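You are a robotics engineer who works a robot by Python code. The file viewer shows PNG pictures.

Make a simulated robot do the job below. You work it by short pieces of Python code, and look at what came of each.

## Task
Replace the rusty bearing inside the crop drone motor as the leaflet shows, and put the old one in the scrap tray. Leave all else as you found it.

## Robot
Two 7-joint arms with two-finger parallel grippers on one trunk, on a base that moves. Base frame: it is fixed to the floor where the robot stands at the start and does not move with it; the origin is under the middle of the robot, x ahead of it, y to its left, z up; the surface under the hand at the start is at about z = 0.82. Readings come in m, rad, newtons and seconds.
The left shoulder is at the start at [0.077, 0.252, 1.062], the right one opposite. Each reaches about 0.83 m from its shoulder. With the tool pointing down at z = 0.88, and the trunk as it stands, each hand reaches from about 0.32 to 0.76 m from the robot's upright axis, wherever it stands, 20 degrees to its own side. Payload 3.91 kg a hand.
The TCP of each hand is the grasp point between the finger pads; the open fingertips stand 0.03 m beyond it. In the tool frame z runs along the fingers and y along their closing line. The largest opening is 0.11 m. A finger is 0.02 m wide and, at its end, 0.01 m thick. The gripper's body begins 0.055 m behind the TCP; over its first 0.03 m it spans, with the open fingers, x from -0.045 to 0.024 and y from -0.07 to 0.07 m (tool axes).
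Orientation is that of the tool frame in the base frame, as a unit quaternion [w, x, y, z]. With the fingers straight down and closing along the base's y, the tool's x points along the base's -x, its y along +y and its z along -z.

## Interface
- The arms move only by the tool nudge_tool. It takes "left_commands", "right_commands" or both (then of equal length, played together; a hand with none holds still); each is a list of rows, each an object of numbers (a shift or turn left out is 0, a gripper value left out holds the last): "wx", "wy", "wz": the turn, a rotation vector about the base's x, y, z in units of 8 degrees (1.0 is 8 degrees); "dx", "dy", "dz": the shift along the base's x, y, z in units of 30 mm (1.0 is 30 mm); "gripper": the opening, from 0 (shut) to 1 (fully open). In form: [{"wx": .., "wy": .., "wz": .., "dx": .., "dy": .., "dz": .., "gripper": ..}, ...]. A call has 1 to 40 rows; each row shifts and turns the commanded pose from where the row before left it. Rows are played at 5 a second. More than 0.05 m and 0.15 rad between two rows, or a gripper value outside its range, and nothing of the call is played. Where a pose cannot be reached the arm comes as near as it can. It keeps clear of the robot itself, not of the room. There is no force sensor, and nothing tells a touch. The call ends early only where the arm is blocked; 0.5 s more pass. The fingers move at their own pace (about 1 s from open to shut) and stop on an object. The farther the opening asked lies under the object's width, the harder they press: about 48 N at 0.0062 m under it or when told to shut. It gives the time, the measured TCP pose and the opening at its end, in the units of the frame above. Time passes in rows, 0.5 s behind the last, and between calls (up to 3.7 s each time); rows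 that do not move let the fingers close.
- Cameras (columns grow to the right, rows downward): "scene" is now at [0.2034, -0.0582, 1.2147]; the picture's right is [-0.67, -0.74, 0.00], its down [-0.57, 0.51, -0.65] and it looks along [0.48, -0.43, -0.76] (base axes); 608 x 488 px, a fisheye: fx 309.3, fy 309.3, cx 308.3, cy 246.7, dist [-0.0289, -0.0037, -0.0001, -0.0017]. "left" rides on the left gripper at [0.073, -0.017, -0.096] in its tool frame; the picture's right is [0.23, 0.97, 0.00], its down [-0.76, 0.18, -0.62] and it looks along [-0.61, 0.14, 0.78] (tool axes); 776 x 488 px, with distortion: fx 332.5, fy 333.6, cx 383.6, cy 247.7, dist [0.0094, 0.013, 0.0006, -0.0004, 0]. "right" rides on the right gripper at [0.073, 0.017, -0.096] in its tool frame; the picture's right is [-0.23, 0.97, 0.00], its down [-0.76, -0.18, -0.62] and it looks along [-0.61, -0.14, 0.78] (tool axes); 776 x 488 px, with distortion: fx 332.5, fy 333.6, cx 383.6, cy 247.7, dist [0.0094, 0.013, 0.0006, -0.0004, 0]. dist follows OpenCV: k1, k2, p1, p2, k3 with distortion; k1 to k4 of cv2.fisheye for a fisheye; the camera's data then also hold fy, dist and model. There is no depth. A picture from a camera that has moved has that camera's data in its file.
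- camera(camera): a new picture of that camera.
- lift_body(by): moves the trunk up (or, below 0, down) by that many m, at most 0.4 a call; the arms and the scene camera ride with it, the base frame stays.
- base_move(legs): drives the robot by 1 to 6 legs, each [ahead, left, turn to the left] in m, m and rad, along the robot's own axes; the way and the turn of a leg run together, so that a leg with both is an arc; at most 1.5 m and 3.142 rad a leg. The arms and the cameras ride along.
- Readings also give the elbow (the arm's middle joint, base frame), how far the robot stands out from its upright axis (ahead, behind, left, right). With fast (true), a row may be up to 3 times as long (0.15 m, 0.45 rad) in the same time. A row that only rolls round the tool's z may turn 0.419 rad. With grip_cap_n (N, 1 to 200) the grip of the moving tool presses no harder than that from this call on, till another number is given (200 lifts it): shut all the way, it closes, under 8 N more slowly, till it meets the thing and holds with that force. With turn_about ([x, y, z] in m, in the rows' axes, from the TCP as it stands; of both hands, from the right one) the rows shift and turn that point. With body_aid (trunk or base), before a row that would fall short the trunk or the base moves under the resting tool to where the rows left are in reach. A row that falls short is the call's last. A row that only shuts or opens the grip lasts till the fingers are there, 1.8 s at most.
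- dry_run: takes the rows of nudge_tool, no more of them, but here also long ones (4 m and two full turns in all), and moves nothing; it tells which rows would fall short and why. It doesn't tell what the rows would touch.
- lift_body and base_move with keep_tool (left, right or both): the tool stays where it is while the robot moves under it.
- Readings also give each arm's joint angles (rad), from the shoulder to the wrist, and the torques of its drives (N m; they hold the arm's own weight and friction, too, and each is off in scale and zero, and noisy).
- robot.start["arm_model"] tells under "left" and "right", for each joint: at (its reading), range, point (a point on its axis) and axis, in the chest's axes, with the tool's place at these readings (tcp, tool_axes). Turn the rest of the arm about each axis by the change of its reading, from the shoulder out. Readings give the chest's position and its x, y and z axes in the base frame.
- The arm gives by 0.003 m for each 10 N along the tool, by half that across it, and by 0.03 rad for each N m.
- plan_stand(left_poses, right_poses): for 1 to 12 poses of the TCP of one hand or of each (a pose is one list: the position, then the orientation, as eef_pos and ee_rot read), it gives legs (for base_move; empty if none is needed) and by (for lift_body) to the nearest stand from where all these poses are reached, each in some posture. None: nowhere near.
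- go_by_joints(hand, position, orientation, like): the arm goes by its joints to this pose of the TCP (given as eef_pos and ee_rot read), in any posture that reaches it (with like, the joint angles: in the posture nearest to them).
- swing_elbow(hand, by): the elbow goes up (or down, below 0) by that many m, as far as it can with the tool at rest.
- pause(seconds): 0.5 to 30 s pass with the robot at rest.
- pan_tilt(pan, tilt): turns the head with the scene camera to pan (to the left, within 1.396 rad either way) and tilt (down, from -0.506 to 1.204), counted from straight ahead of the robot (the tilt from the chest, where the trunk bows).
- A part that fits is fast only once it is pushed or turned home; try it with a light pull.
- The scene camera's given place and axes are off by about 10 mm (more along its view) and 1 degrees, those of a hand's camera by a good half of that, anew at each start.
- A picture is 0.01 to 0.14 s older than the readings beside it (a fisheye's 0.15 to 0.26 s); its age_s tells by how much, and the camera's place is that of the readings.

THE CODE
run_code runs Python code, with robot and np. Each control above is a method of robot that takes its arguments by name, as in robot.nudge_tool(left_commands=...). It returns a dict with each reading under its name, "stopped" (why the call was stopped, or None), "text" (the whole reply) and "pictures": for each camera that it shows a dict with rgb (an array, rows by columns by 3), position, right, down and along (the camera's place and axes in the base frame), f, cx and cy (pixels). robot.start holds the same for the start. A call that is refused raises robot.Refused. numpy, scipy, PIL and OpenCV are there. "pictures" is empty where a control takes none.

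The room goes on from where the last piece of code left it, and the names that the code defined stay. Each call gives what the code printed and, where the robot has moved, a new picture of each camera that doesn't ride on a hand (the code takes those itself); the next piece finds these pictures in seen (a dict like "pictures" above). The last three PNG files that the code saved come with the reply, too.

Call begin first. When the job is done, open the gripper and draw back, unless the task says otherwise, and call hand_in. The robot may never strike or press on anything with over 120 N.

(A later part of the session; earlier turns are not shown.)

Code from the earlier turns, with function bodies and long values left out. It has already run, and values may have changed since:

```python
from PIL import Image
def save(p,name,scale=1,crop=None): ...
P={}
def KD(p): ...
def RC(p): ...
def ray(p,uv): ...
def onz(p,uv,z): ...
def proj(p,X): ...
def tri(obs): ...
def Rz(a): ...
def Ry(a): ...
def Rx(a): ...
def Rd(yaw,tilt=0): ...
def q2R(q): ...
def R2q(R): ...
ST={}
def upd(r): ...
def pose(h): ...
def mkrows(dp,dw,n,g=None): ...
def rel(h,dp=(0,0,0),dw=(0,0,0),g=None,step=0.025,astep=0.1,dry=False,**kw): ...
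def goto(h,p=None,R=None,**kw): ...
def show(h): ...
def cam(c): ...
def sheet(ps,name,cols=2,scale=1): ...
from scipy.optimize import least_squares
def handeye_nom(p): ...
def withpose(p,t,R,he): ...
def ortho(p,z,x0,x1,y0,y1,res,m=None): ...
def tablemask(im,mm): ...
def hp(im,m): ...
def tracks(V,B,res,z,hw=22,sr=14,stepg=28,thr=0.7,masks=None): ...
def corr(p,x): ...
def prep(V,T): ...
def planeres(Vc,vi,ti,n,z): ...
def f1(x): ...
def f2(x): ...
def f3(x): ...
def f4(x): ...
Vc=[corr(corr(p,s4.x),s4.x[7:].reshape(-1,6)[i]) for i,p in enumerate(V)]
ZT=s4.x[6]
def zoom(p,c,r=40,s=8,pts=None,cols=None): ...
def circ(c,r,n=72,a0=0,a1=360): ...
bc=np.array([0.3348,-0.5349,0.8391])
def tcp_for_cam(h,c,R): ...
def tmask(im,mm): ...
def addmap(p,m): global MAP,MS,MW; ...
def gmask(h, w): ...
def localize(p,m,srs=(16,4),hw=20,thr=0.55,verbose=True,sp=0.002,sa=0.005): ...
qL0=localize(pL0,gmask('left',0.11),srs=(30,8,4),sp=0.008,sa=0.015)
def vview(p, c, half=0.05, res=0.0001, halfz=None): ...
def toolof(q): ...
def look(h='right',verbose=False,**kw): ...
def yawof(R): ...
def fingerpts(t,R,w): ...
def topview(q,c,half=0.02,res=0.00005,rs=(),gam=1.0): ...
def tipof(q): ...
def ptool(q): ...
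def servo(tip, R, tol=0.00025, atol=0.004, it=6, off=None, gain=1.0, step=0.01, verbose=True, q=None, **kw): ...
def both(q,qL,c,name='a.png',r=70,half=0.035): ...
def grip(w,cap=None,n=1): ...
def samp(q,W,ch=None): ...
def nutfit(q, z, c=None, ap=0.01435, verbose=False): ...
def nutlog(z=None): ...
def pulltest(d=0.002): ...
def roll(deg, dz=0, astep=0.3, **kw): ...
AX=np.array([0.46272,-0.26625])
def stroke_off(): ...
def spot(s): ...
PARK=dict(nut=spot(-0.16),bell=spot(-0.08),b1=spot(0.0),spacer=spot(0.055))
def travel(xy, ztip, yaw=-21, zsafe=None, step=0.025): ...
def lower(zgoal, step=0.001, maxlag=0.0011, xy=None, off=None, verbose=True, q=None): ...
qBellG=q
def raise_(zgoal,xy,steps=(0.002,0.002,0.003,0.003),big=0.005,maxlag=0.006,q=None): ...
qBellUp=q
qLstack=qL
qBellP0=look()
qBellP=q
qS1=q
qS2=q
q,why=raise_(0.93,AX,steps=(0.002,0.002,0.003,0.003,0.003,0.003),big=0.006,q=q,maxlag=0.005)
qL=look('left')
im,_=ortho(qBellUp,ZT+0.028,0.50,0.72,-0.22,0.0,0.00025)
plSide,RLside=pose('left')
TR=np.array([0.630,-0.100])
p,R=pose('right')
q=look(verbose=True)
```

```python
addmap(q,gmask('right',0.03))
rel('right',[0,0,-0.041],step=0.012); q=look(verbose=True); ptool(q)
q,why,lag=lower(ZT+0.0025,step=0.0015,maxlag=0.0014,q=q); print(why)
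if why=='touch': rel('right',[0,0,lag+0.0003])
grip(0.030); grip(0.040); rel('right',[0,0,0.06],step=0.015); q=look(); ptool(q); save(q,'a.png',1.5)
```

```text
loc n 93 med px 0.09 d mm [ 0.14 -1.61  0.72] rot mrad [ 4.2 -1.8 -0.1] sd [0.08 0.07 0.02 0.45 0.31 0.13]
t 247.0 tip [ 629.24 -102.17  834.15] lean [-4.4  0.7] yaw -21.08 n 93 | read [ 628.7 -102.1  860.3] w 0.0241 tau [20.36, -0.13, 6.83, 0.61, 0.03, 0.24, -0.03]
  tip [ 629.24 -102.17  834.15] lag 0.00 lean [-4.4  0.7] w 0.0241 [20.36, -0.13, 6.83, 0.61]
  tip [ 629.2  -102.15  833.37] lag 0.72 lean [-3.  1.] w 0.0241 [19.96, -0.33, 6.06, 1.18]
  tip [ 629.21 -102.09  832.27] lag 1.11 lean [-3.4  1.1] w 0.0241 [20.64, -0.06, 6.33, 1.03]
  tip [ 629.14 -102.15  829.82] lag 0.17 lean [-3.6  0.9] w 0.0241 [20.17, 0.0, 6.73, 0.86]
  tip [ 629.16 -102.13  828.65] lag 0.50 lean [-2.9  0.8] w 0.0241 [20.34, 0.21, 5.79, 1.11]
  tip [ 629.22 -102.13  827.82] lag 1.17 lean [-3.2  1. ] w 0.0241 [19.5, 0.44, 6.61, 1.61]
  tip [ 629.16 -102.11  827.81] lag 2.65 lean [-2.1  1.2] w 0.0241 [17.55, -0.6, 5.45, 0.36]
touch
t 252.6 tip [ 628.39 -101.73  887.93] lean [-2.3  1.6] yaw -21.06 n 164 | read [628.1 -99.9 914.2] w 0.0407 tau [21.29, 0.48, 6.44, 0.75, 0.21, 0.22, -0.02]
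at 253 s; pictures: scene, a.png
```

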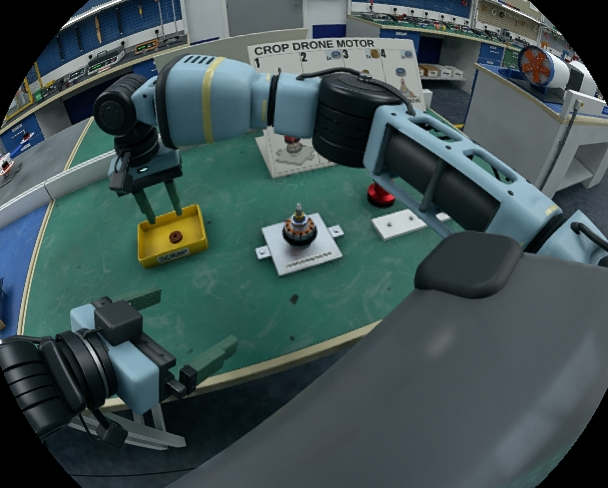

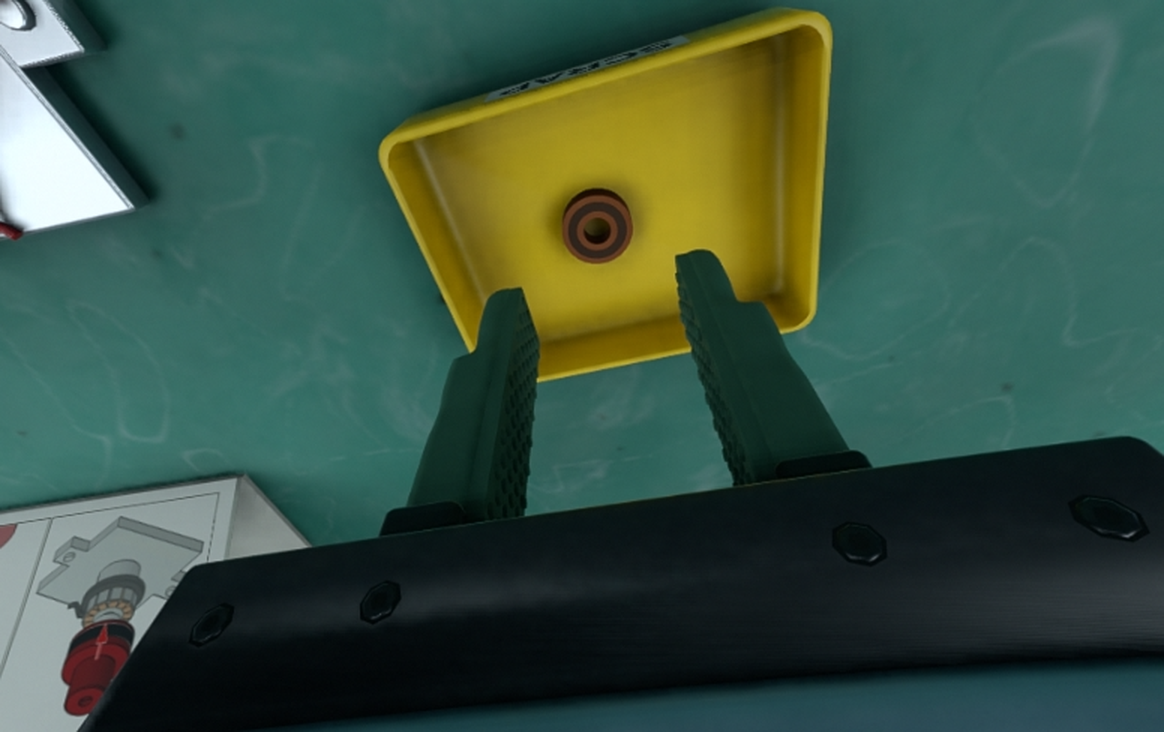

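```python
BN=bc[:2].copy()
travel([0.44,-0.36],0.95,zsafe=0.95)
travel(BN,0.90,yaw=-111,zsafe=0.95)
goto('left',plSide); show('left')
q=servo([*BN,0.850],Rd(-111),it=3,tol=0.0005); ptool(q); show('right')
def ringfit(q,c,z,r0,sign,ch=None,dr=0.0012,sect=None,chf=None):
    an=np.radians(np.arange(0,360,3.0)) if sect is None else np.radians(sect)
    from scipy.ndimage import gaussian_filter1d
    c=np.array(c[:2],float)
    for it in range(2):
        rr=np.arange(r0-dr,r0+dr,0.00003)
        W=np.stack([c[0]+np.outer(np.cos(an),rr),c[1]+np.outer(np.sin(an),rr),np.full((len(an),len(rr)),z)],-1)
        I=samp(q,W); I=chf(I) if chf else I.sum(-1)
        G=sign*gaussian_filter1d(I,5,axis=1,order=1); k=G.argmax(1); r=rr[k]; wt=np.clip(G.max(1)/np.percentile(G.max(1),60),0,1)
        X=np.c_[r*np.cos(an),r*np.sin(an)]
        s=least_squares(lambda x:(np.hypot(*(X-x[:2]).T)-x[2])*1e4*wt,[0,0,r0],loss='cauchy',f_scale=0.7,x_scale=1e-4)
        c=c+s.x[:2]
    return c,s.x[2],np.median(abs(s.fun))/10
blue=lambda I:I[...,0]
print(ringfit(q,BN,0.8391,0.0105,1,chf=blue),ringfit(q,BN,0.8391,0.0073,-1,chf=blue))
for k in (0,6,7,8): print(ringfit(Vc[k],BN,0.8391,0.0105,1,chf=blue),ringfit(Vc[k],BN,0.8391,0.0073,-1,chf=blue))
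save(q,'a.png',1.5); Image.fromarray(topview(q,[*BN,0.8391],0.025,rs=(0.013,0.005))).save('b.png')
```

```text
left t 264.5 p [ 0.4396 -0.1481  0.924 ] z [ 0.2723 -0.7383 -0.617 ] yaw -70.01 w 0.11 q [1.847, 0.213, -1.354, 1.969, 0.922, -1.014, 0.55] tau [15.87, -1.62, 7.37, 2.56, -0.35, 0.34, 0.09]
  err mm [ -0.21  -0.46 -49.12] mrad [ 2.6 -3.   1.3] n 157
  err mm [-0.24  0.06 -0.95] mrad [-3.7  0.8  1.4] n 90
  err mm [0.52 0.11 0.09] mrad [-2.6 -0.2  1.6] n 89
  err mm [ 0.05 -0.45  0.21] mrad [ 2.5 -4.8  2. ] n 89
t 266.8 tip [ 334.75 -534.45  849.79] lean [-4.8 -2.5] yaw -111.12 n 89 | read [ 335.7 -534.9  875.7] w 0.0407 tau [3.64, 1.77, 7.33, 0.37, -0.03, 0.08, 0.05]
right t 266.8 p [ 0.3357 -0.5349  0.8757] z [-0.0049 -0.0034 -1.    ] yaw -110.94 w 0.0407 q [2.018, 1.798, -1.457, 2.054, 1.592, -1.564, 2.194] tau [3.64, 1.77, 7.33, 0.37, -0.03, 0.08, 0.05]
(array([ 0.3349, -0.5352]), np.float64(0.010608766208110599), np.float64(0.05079005753738212)) (array([ 0.3349, -0.5352]), np.float64(0.00742675498736505), np.float64(0.041358214270258244))
(array([ 0.3349, -0.535 ]), np.float64(0.010533064794543636), np.float64(0.05940176495259666)) (array([ 0.3349, -0.5351]), np.float64(0.007427754700121383), np.float64(0.046838359739190503))
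(array([ 0.3349, -0.5351]), np.float64(0.010630299832148627), np.float64(0.04537028137230784)) (array([ 0.3349, -0.5351]), np.float64(0.007373804794310651), np.float64(0.044992897858772786))
(array([ 0.3349, -0.5352]), np.float64(0.010558186605486037), np.float64(0.06753665195811635)) (array([ 0.3349, -0.5352]), np.float64(0.007424184245897918), np.float64(0.08714481438283864))
(array([ 0.3348, -0.5352]), np.float64(0.010451059015472676), np.float64(0.0735535899670658)) (array([ 0.3348, -0.5352]), np.float64(0.007532973435253748), np.float64(0.05771862954810645))
at 267 s; pictures: scene, a.png, b.png
```

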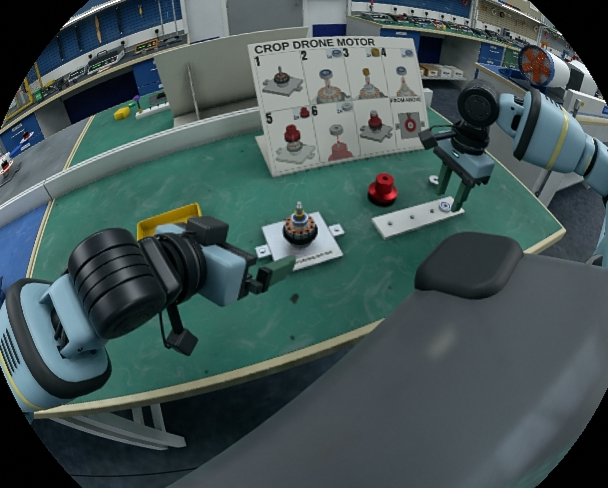

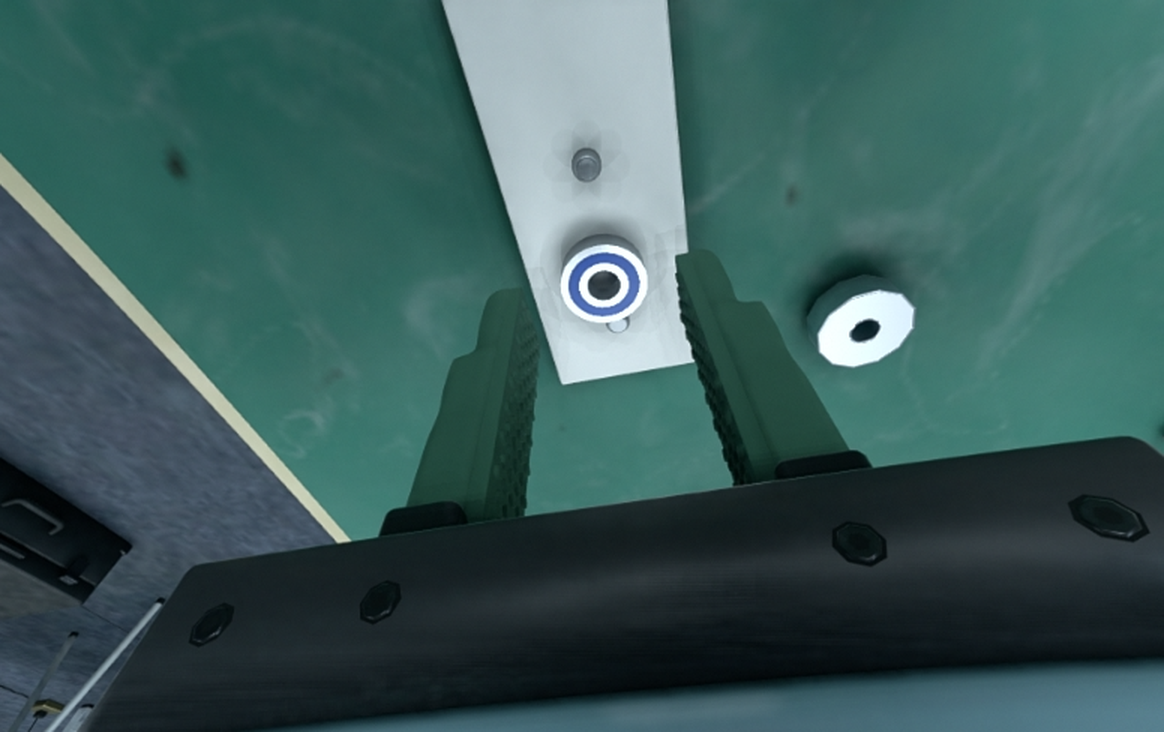

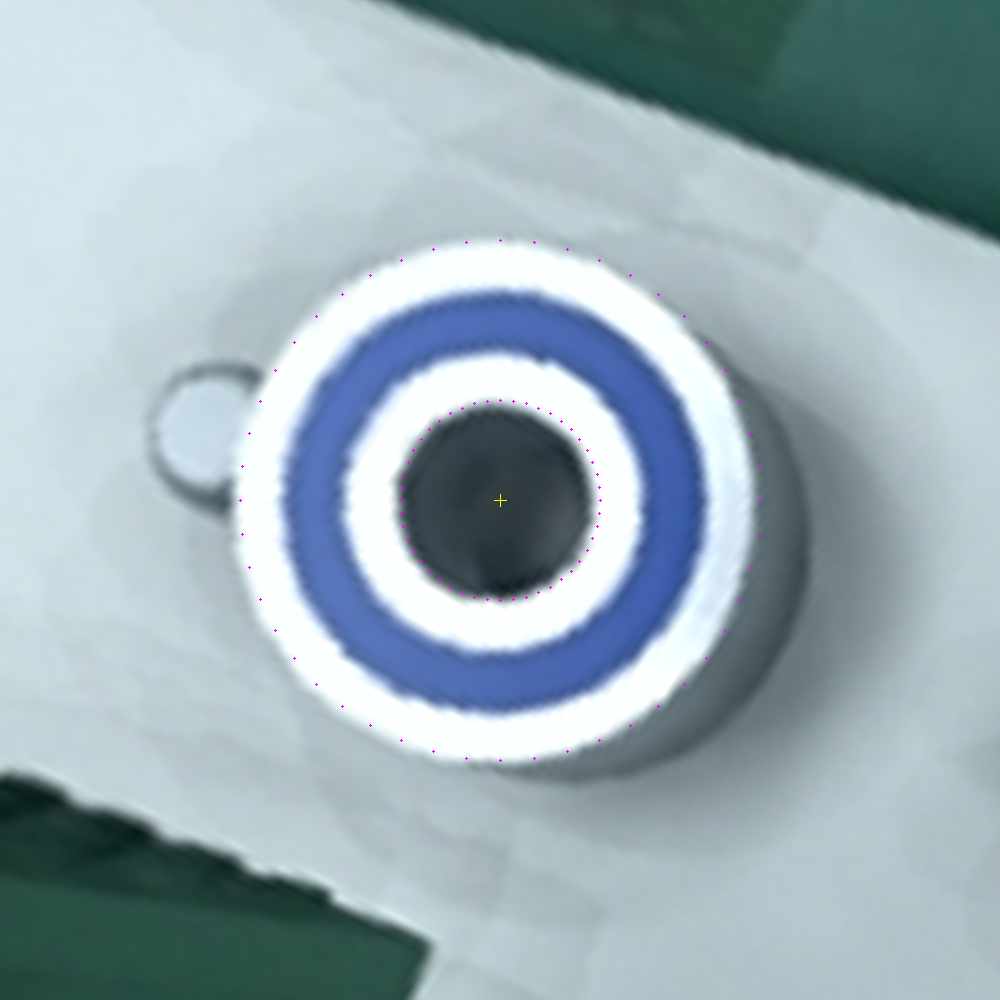

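```python
BN=np.array([0.3349,-0.53515])
grip(0.036)
q=servo([*BN,0.8345],Rd(-111),it=5,tol=0.0003,atol=0.003); ptool(q)
q,why,lag=lower(0.8321,step=0.001,maxlag=0.0014,q=q,xy=BN); print(why)
if why=='touch': rel('right',[0,0,lag]); 
grip(0.030); grip(0,cap=25); q=look(); ptool(q); qNewG=q
print(ringfit(q,BN,0.8391,0.0105,1,chf=blue),ringfit(q,BN,0.8391,0.0073,-1,chf=blue))
q,why=raise_(0.850,tipof(q)[:2],q=q,maxlag=0.004); print(why)
sheet([zoom(x,(403,208),70,5) for x in (qNewG,q)],'a.png')
```

```text
err mm [ -0.   -0.7 -15.3] mrad [ 3.3 -5.4 -6.7] n 95
  err mm [-0.01  0.68  0.03] mrad [-0.2  4.1  6.9] n 70
  err mm [-0.22 -0.14  0.38] mrad [ 0.   3.8 -1.5] n 71
  err mm [ 0.79 -0.45 -0.36] mrad [ 5.4 -1.4 -2.7] n 70
  err mm [-0.49 -0.25 -0.17] mrad [-6.4 -3.6 -1.5] n 72
  err mm [-0.05  0.72 -0.33] mrad [-0.6  2.9 -2.5] n 71
t 270.3 tip [ 334.95 -535.87  834.83] lean [2.9 0.7] yaw -110.85 n 71 | read [ 334.7 -535.6  862.6] w 0.0365 tau [3.73, 3.03, 6.75, 0.3, 0.06, 0.2, 0.01]
  tip [ 334.95 -535.87  834.83] lag 0.00 lean [2.9 0.7] w 0.0365 [3.73, 3.03, 6.75, 0.3]
  tip [ 334.71 -535.9   834.07] lag 0.24 lean [4.  0.6] w 0.0365 [3.79, 2.08, 7.04, 0.0]
  tip [ 335.3  -535.33  833.07] lag 0.24 lean [3.8 0.6] w 0.0365 [3.76, 2.66, 6.69, 0.5]
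  tip [ 334.88 -534.55  831.95] lag 0.09 lean [3.2 0.6] w 0.0365 [3.57, 2.85, 6.87, 0.26]
goal
t 272.9 tip [ 334.74 -534.49  831.72] lean [ 2.9 -0.7] yaw -111.31 n 73 | read [ 334.7 -534.   858.1] w 0.0249 tau [3.89, 2.44, 7.36, 0.25, 0.04, 0.18, 0.04]
(array([ 0.3345, -0.535 ]), np.float64(0.010618592100302958), np.float64(0.040336403263470266)) (array([ 0.3344, -0.5351]), np.float64(0.007433920727488828), np.float64(0.04454202391023851))
  tip [ 334.74 -534.49  831.72] lag 0.00 lean [ 2.9 -0.7] w 0.0249 [3.89, 2.44, 7.36, 0.25]
  tip [ 334.7  -534.45  832.76] lag 0.96 lean [3.8 0.3] w 0.0249 [4.66, 3.01, 7.39, 0.53]
  tip [ 334.7  -534.44  835.07] lag 0.65 lean [ 3.7 -0.1] w 0.0249 [4.45, 3.12, 7.48, 0.75]
  tip [ 334.48 -534.41  838.  ] lag 0.72 lean [ 3.1 -0.1] w 0.0249 [4.75, 2.8, 7.13, 0.51]
  tip [ 335.21 -534.92  841.28] lag 0.45 lean [3.6 0.3] w 0.0249 [3.52, 3.07, 6.74, 0.26]
  tip [ 334.81 -534.71  846.34] lag 0.39 lean [ 3.6 -0.2] w 0.0249 [4.66, 1.65, 7.0, -0.13]
  tip [ 334.25 -534.32  850.71] lag 1.01 lean [ 4.  -0.3] w 0.0249 [4.09, 1.79, 7.63, -0.29]
goal
at 277 s; pictures: scene, a.png
```

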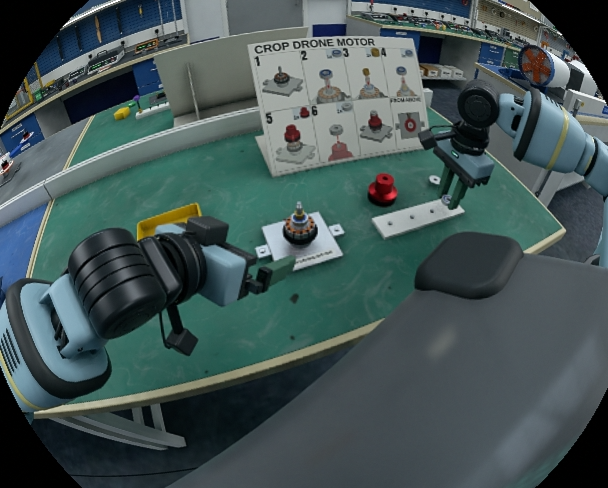

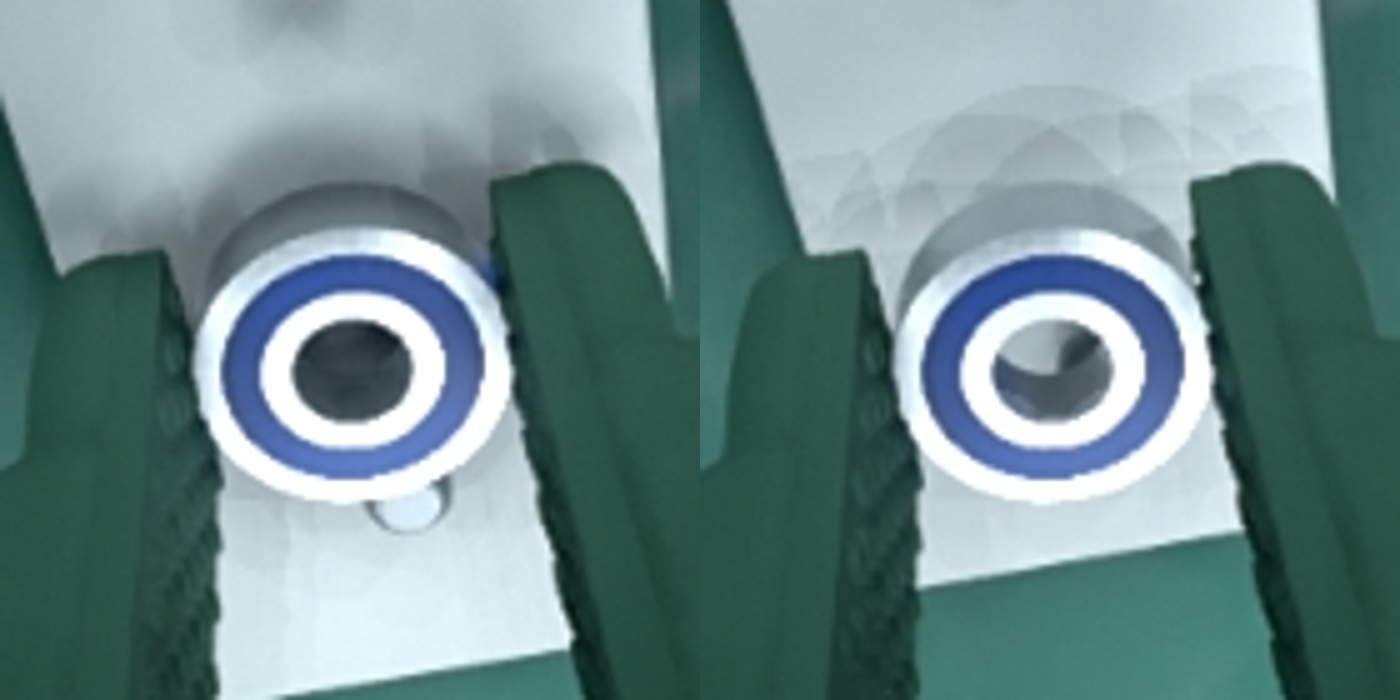

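```python
def intool(q,X): t,R=q['tool']; return R.T@(np.array(X)-t)
def inworld(q,o): t,R=q['tool']; return t+R@o
c,_,_=ringfit(qNewG,BN,0.8391,0.0105,1,chf=blue)
oTop=intool(qNewG,[*c,0.8391]); oBot=intool(qNewG,[*c,0.8311]); print(oTop,oBot)
RB=Rz(-66-yawof(qNewG['tool'][1]))@qNewG['tool'][1]
travel(AX,0.935,yaw=-66,zsafe=0.945)
q=servo([*AX,0.920],RB,off=oBot,it=7,tol=0.0003,atol=0.004); ptool(q)
X=inworld(q,oTop); print(X,ringfit(q,X,X[2],0.0105,1,chf=blue))
qL=look('left'); both(q,qL,[*AX,0.915],half=0.025,r=45)
```

```text
[-0.0006 -0.0001  0.0199] [-0.0006 -0.0001  0.0279]
  err mm [ -0.2    1.44 -14.72] mrad [ 0.5 -2.5  4.2] n 299
  err mm [-0.4   0.42 -0.22] mrad [ 0.5  8.6 -1.7] n 293
  err mm [-0.02  0.37  0.22] mrad [-1.8  0.4  0.5] n 285
  err mm [-0.39 -0.53  0.24] mrad [-5.4 -2.5  0.6] n 293
  err mm [0.03 0.03 0.43] mrad [ 0.9 -7.7  0.7] n 292
  err mm [-0.07  0.02 -0.46] mrad [2.6 2.8 0.9] n 295
  err mm [ 0.05 -0.03  0.16] mrad [1.3 3.7 0.7] n 295
t 285.4 tip [ 462.5  -265.65  920.46] lean [6.2 0.4] yaw -66.04 n 295 | read [ 462.6 -263.6  947.1] w 0.0249 tau [13.67, 0.42, 6.78, -0.35, 0.02, 0.25, 0.02]
[ 0.4626 -0.2662  0.9278] (array([ 0.4627, -0.2662]), np.float64(0.010654574813612084), np.float64(0.03493006335633479))
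at 285 s; pictures: scene, a.png
```

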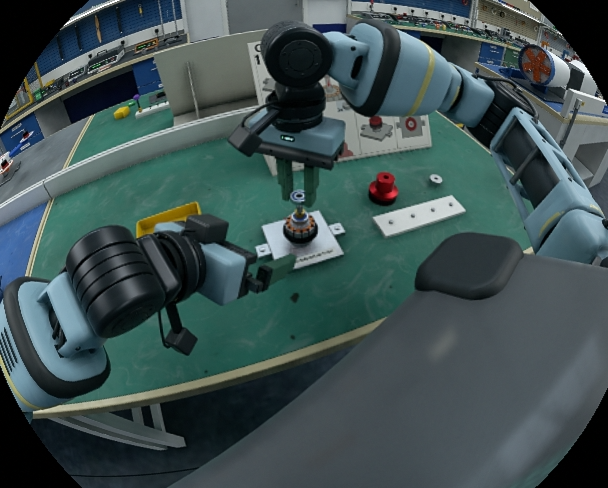

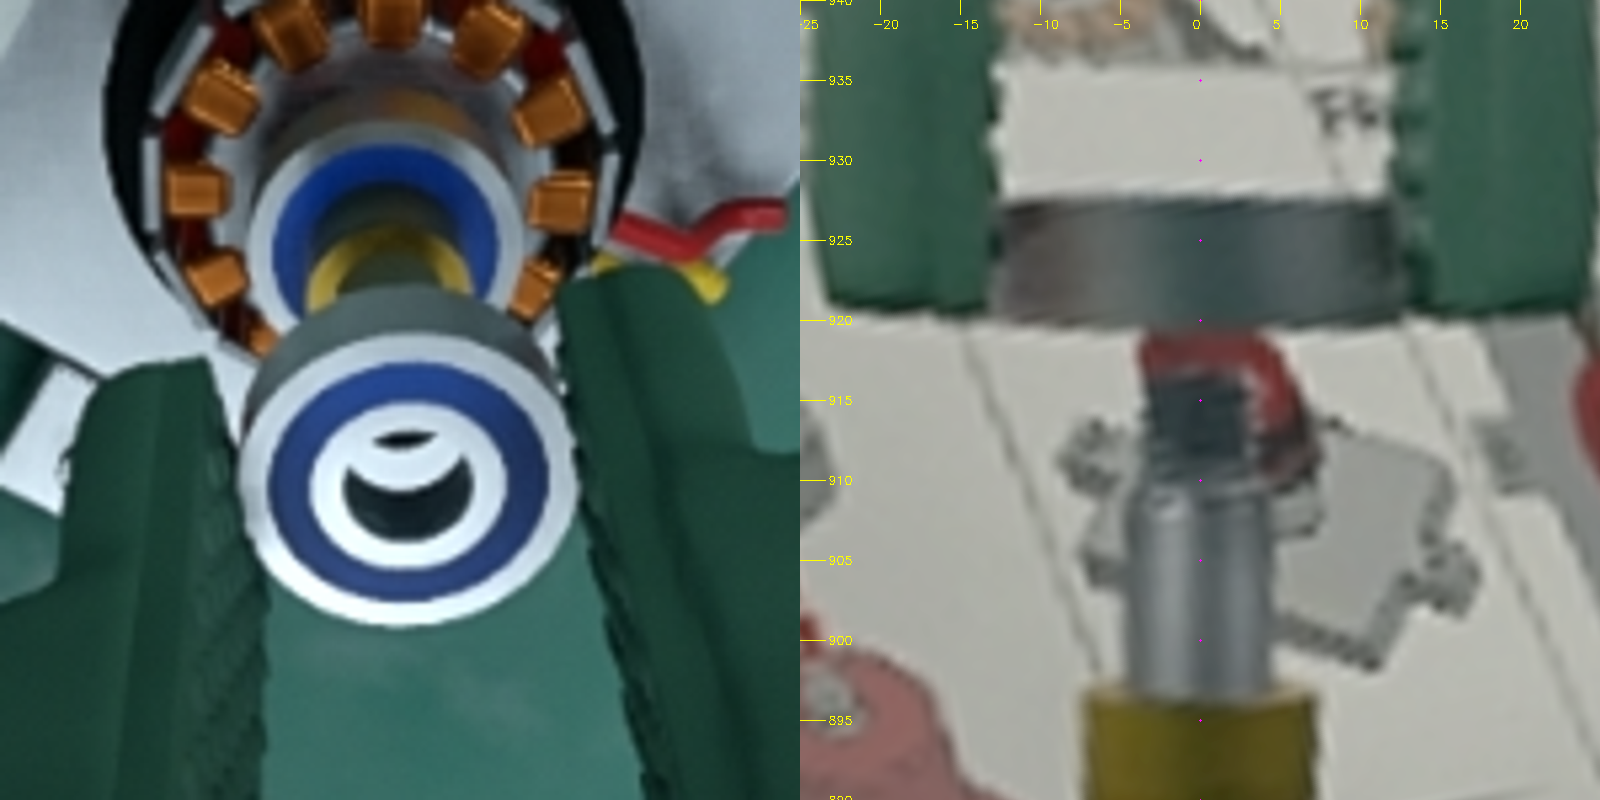

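```python
q,why,lag=lower(0.8968,step=0.0015,maxlag=0.002,q=q,xy=AX,off=oBot); print(why,lag)
X=inworld(q,oTop); print(X,ringfit(q,X,X[2],0.0105,1,chf=blue))
qL=look('left'); both(q,qL,[*AX,0.902],half=0.025,r=45)
```

```text
tip [ 462.5  -265.65  920.46] lag 0.00 lean [6.2 0.4] w 0.0249 [13.67, 0.42, 6.78, -0.35]
  tip [ 462.55 -265.66  919.35] lag 0.39 lean [6.3 0.4] w 0.0249 [13.6, 0.66, 6.91, 0.16]
  tip [ 461.8  -264.87  917.06] lag -0.40 lean [ 6.4 -0.2] w 0.0249 [13.35, 0.47, 6.77, -0.04]
  tip [ 462.57 -265.66  915.93] lag -0.03 lean [6.  0.2] w 0.0249 [13.75, 0.55, 6.99, -0.1]
  tip [ 462.   -266.38  914.07] lag -0.39 lean [ 5.9 -0. ] w 0.0249 [13.5, -0.58, 7.61, -0.64]
  tip [ 462.62 -265.76  912.98] lag 0.02 lean [5.8 0.5] w 0.0249 [13.56, -0.24, 6.66, -0.29]
  tip [ 462.95 -265.33  911.05] lag -0.41 lean [5.7 0.2] w 0.0249 [14.06, 1.02, 7.06, -0.07]
  tip [ 462.38 -265.9   910.05] lag 0.08 lean [6.1 0.1] w 0.0249 [13.55, 0.38, 6.92, -0.21]
  tip [ 462.41 -265.84  907.8 ] lag -0.66 lean [5.7 0.8] w 0.0249 [13.67, 0.56, 7.22, 0.04]
  tip [ 462.8  -265.38  906.31] lag -0.65 lean [ 4.8 -0.5] w 0.0249 [14.28, 0.76, 7.47, 0.0]
  tip [ 462.78 -265.43  906.09] lag 0.62 lean [6.  0.3] w 0.0249 [13.56, 1.07, 6.69, 0.16]
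  tip [ 462.82 -265.45  904.25] lag 0.29 lean [5.9 0.2] w 0.0249 [13.26, 0.63, 6.89, -0.07]
  tip [ 462.42 -265.84  902.59] lag 0.13 lean [6.5 0.2] w 0.0249 [13.54, 0.05, 6.87, -0.33]
  tip [ 462.49 -265.89  901.48] lag 0.52 lean [5.5 0.5] w 0.0249 [13.85, 0.92, 6.64, 0.35]
  tip [ 462.53 -265.82  900.31] lag 0.85 lean [5.7 0.7] w 0.0249 [13.52, 0.82, 6.92, 0.2]
  tip [ 462.54 -265.77  897.9 ] lag -0.06 lean [5.6 0.3] w 0.0249 [13.84, 0.57, 6.55, -0.17]
  tip [ 462.42 -265.81  897.92] lag 1.06 lean [6.  0.5] w 0.0249 [12.27, 0.87, 6.33, 0.69]
  tip [ 462.43 -265.75  897.87] lag 2.13 lean [6.1 0.6] w 0.0249 [11.19, 0.51, 5.35, 0.47]
touch 0.002125953271869596
[ 0.4626 -0.2663  0.9052] (array([ 0.4626, -0.2663]), np.float64(0.010651999591263365), np.float64(0.0507247223199513))
at 294 s; pictures: scene, a.png
```

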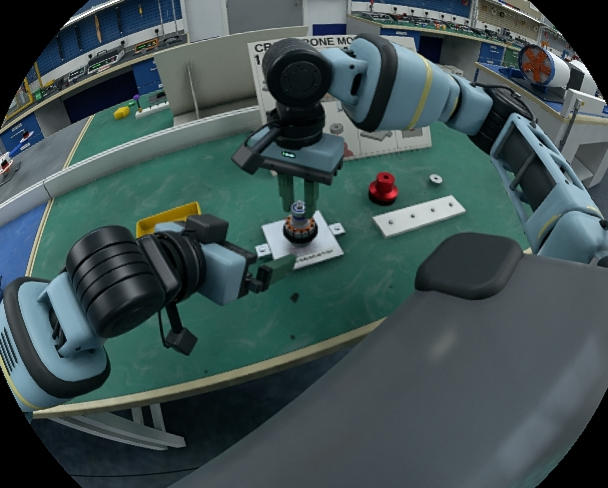

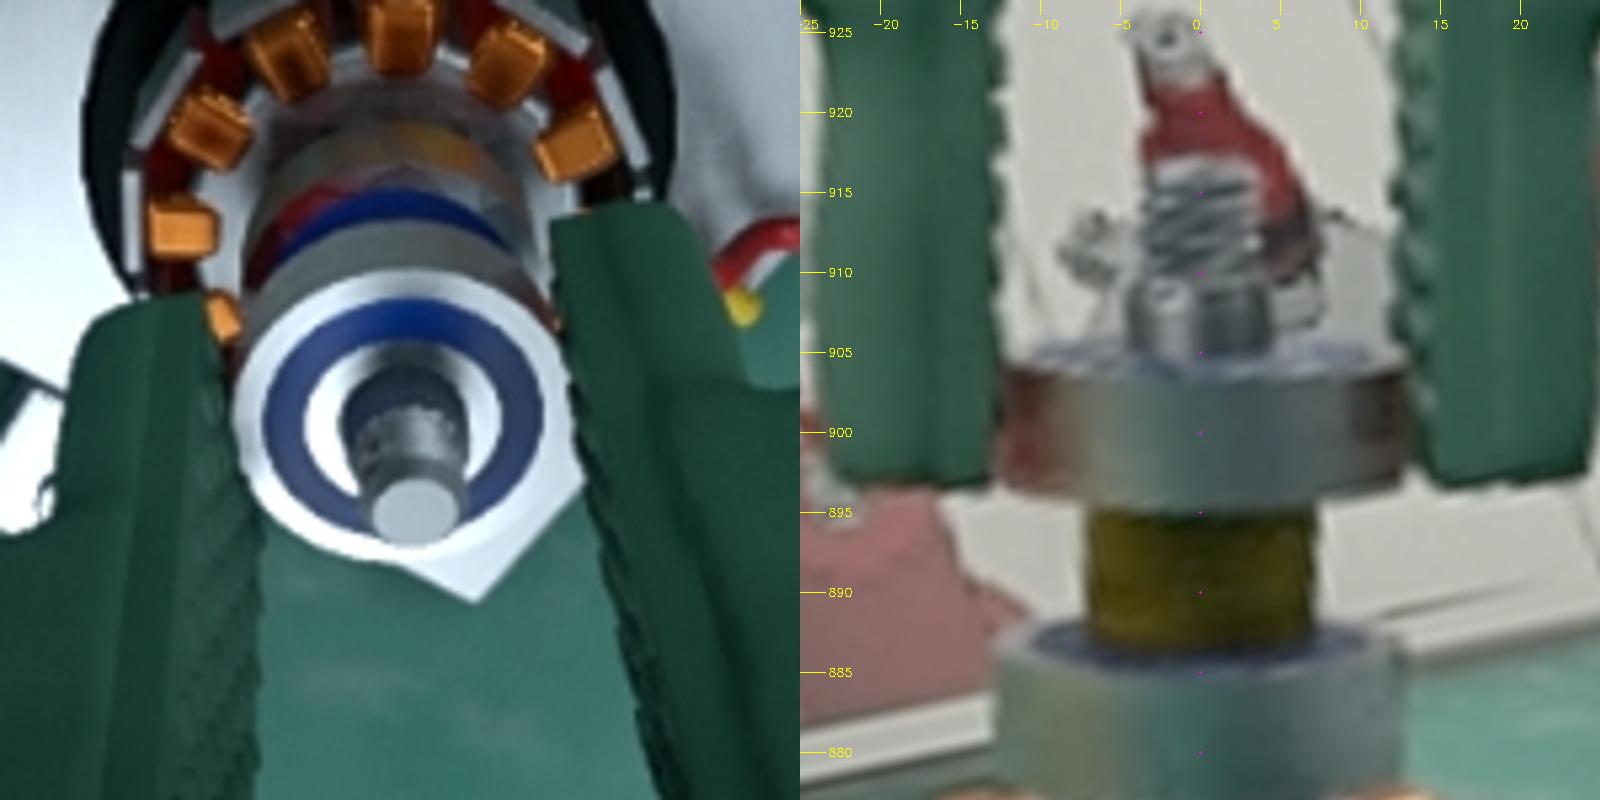

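```python
rel('right',[0,0,0.0015]); grip(0.030); grip(0.056); rel('right',[0,0,0.045],step=0.012)
qL=look('left'); qLnew=qL
sheet([vview(x,[*AX,0.893],0.03,0.03/400) for x in (qLstack,qL)],'a.png')
BP=tipof(qBellP0)[:2]+(AX-tipof(qBellG)[:2]); print(BP)
zBellTop=ZT+0.0291+(0.9086-0.88896)
travel(BP,0.90,yaw=-21,zsafe=0.945)
q=servo([*BP,0.885],Rd(-21),it=2,tol=0.0005,verbose=False); ptool(q); qB1=q
red=lambda I:I[...,0]-I[...,1]
sheet([topview(x,[*BP,zBellTop],0.022,0.000055,rs=(0.0175,0.0055),gam=0.7) for x in (qBellP,q)],'b.png'); print(zBellTop)
```

```text
[ 0.4457 -0.4655]
t 302.3 tip [ 446.   -466.15  885.09] lean [-2.8 -8.6] yaw -21.27 n 230 | read [ 446.7 -467.3  912.1] w 0.0562 tau [9.88, 3.55, 7.6, -0.05, 0.11, 0.17, -0.06]
0.8719403301532485
at 302 s; pictures: scene, a.png, b.png
```

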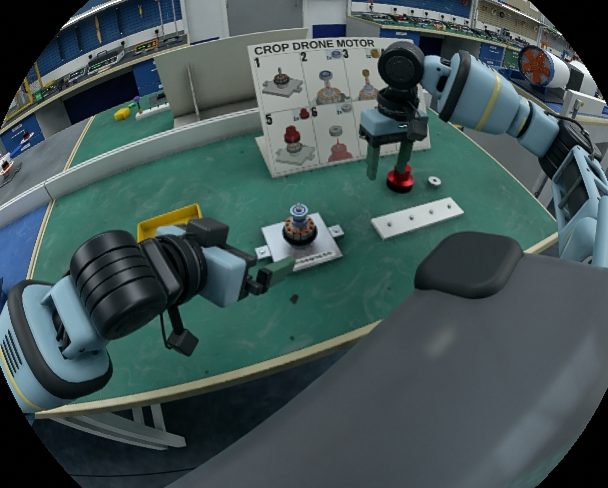

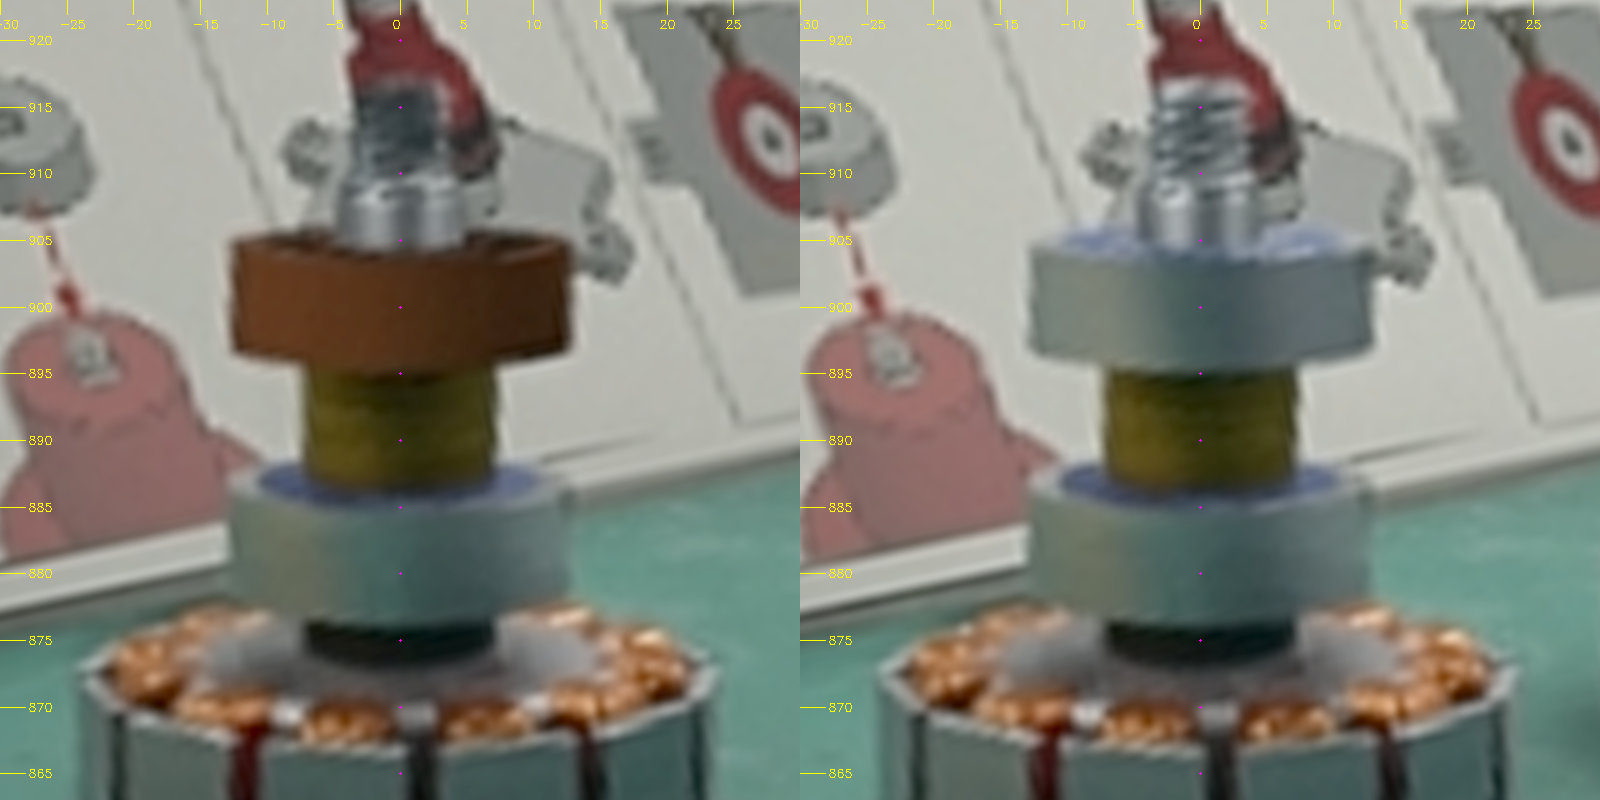

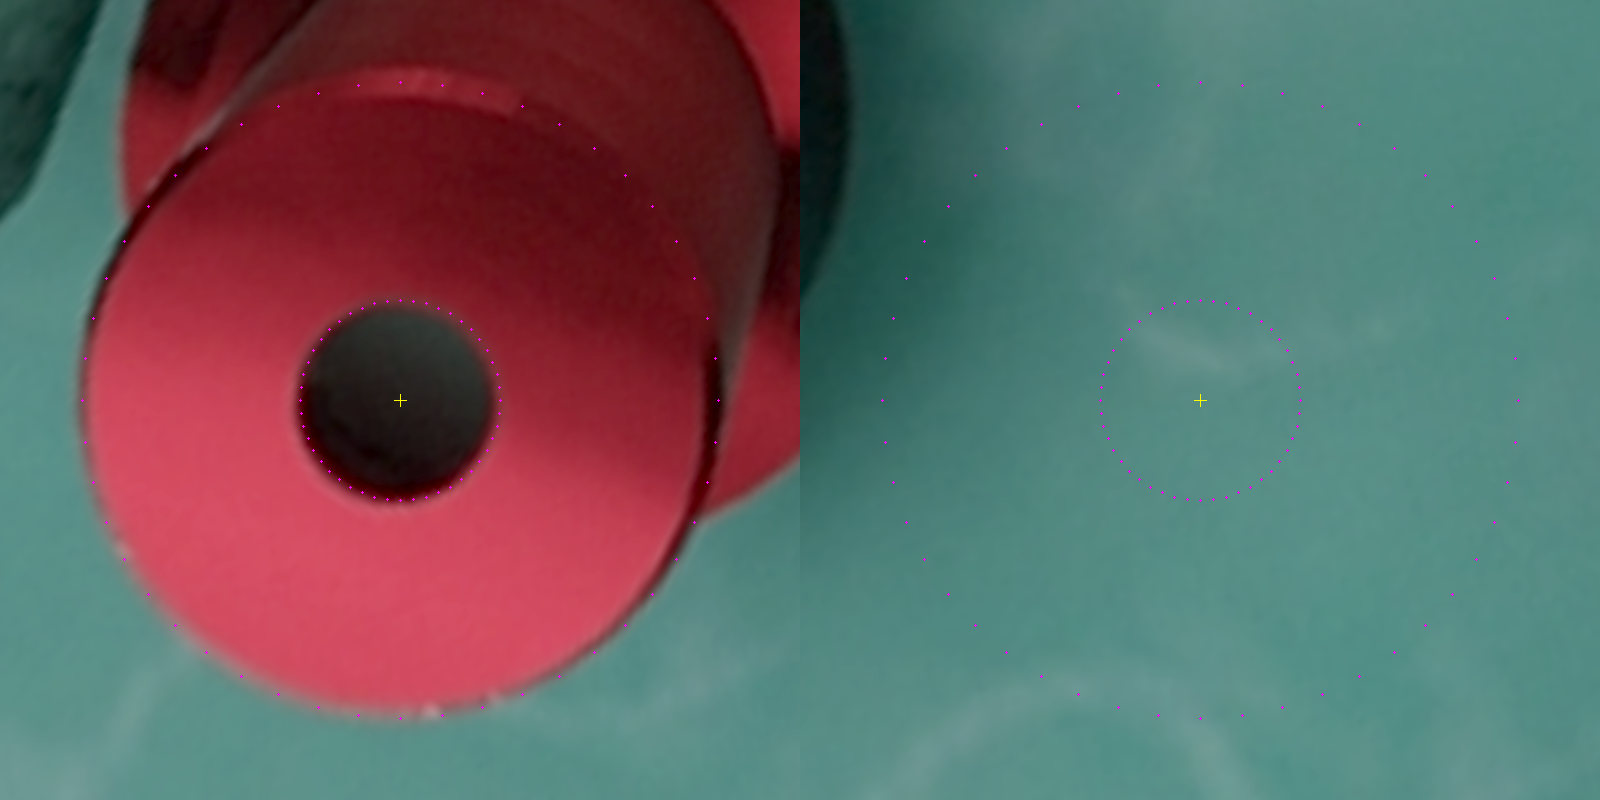

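```python
q=look(verbose=True); ptool(q); show('right'); print(ST['right_elbow'])
sheet([qB1,q,qLnew,look('left')],'a.png')
s_=cam('scene'); save(s_,'b.png',5,(340,110,500,250))
```

```text
loc n 230 med px 0.08 d mm [-0.2   0.02 -0.9 ] rot mrad [-0.2 -4.5  1.2] sd [0.03 0.06 0.01 0.27 0.09 0.06]
t 302.3 tip [ 445.97 -466.13  885.04] lean [-2.2 -8.9] yaw -21.27 n 230 | read [ 446.7 -467.3  912.1] w 0.0562 tau [9.88, 3.55, 7.6, -0.05, 0.11, 0.17, -0.06]
right t 302.3 p [ 0.4467 -0.4673  0.9121] z [-0.0031 -0.0055 -1.    ] yaw -21.09 w 0.0562 q [1.936, 1.398, -1.236, 1.871, 1.576, -1.721, 0.834] tau [9.88, 3.55, 7.6, -0.05, 0.11, 0.17, -0.06]
[0.1615, -0.5739, 1.0565]
at 302 s; pictures: a.png, b.png
```

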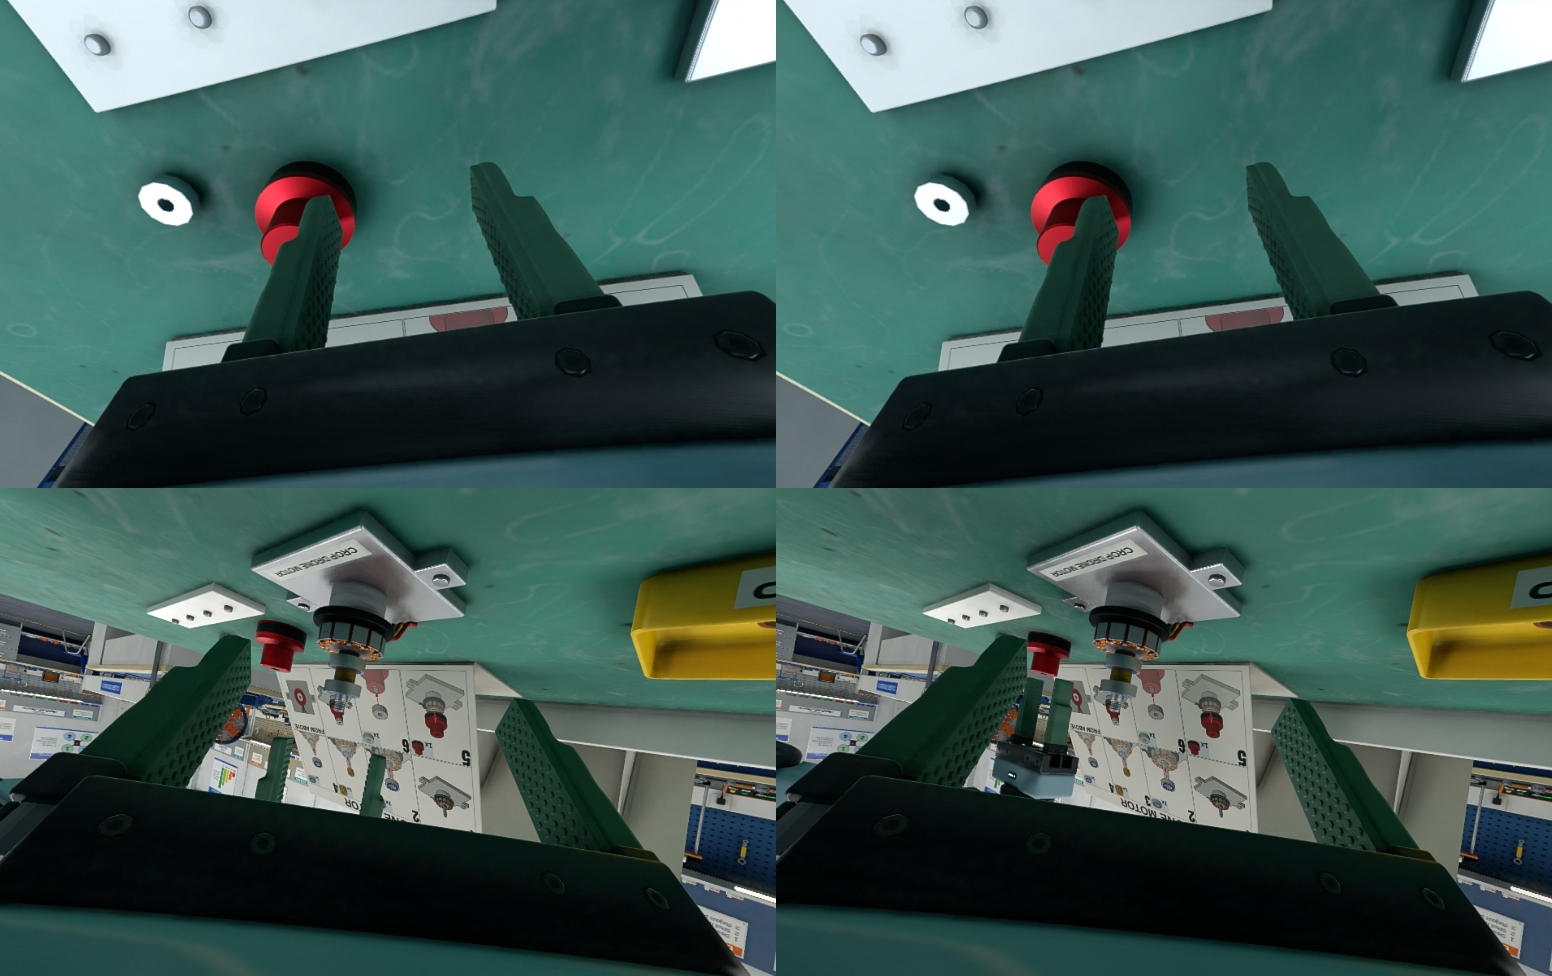

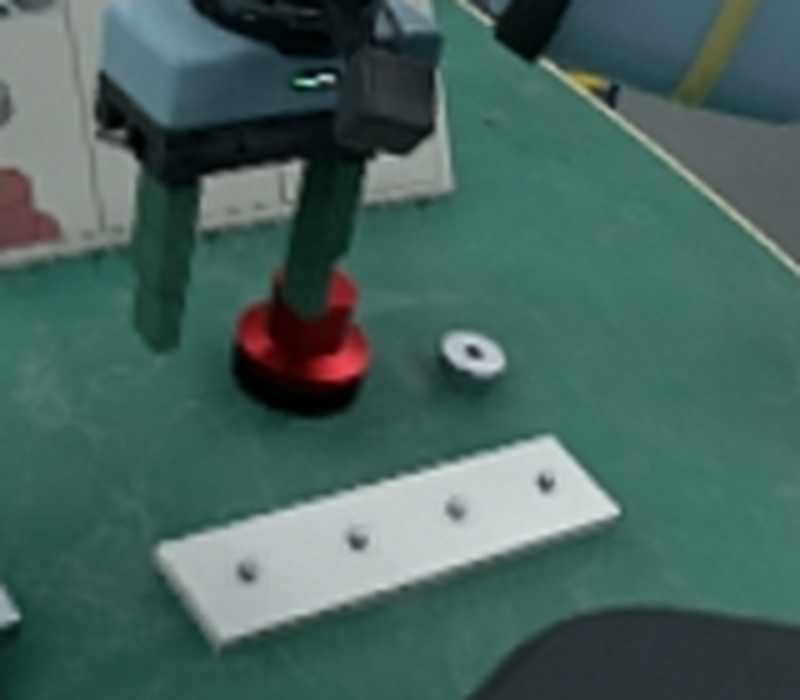

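```python
rel('right',[0,0,0.02],step=0.01)
g=onz(q,(305,208),ZT+0.02); print(g)
travel(g[:2],0.905); q=look(); ptool(q)
def redblob(q,c,z,half=0.05):
    im,_=ortho(q,z,c[0]-half,c[0]+half,c[1]-half,c[1]+half,0.0002); return im
save(q,'a.png',1.5)
Image.fromarray(topview(q,[*g[:2],zBellTop],0.04,0.0001,rs=(0.0175,0.0055),gam=0.7)).save('b.png')
print(nutfit(q,ZT+0.0137,PARK['nut']))
```

```text
[ 0.4406 -0.5266  0.8432]
t 304.3 tip [ 439.77 -526.03  903.24] lean [2.6 6.3] yaw -21.14 n 258 | read [ 440.6 -526.6  929.7] w 0.0562 tau [8.99, 3.28, 7.23, 0.55, 0.06, 0.21, -0.02]
(array([ 0.3955, -0.597 ]), np.float64(-13.927859222853826), np.float64(0.014232565971188082), np.float64(0.07127593580409256))
at 304 s; pictures: scene, a.png, b.png
```

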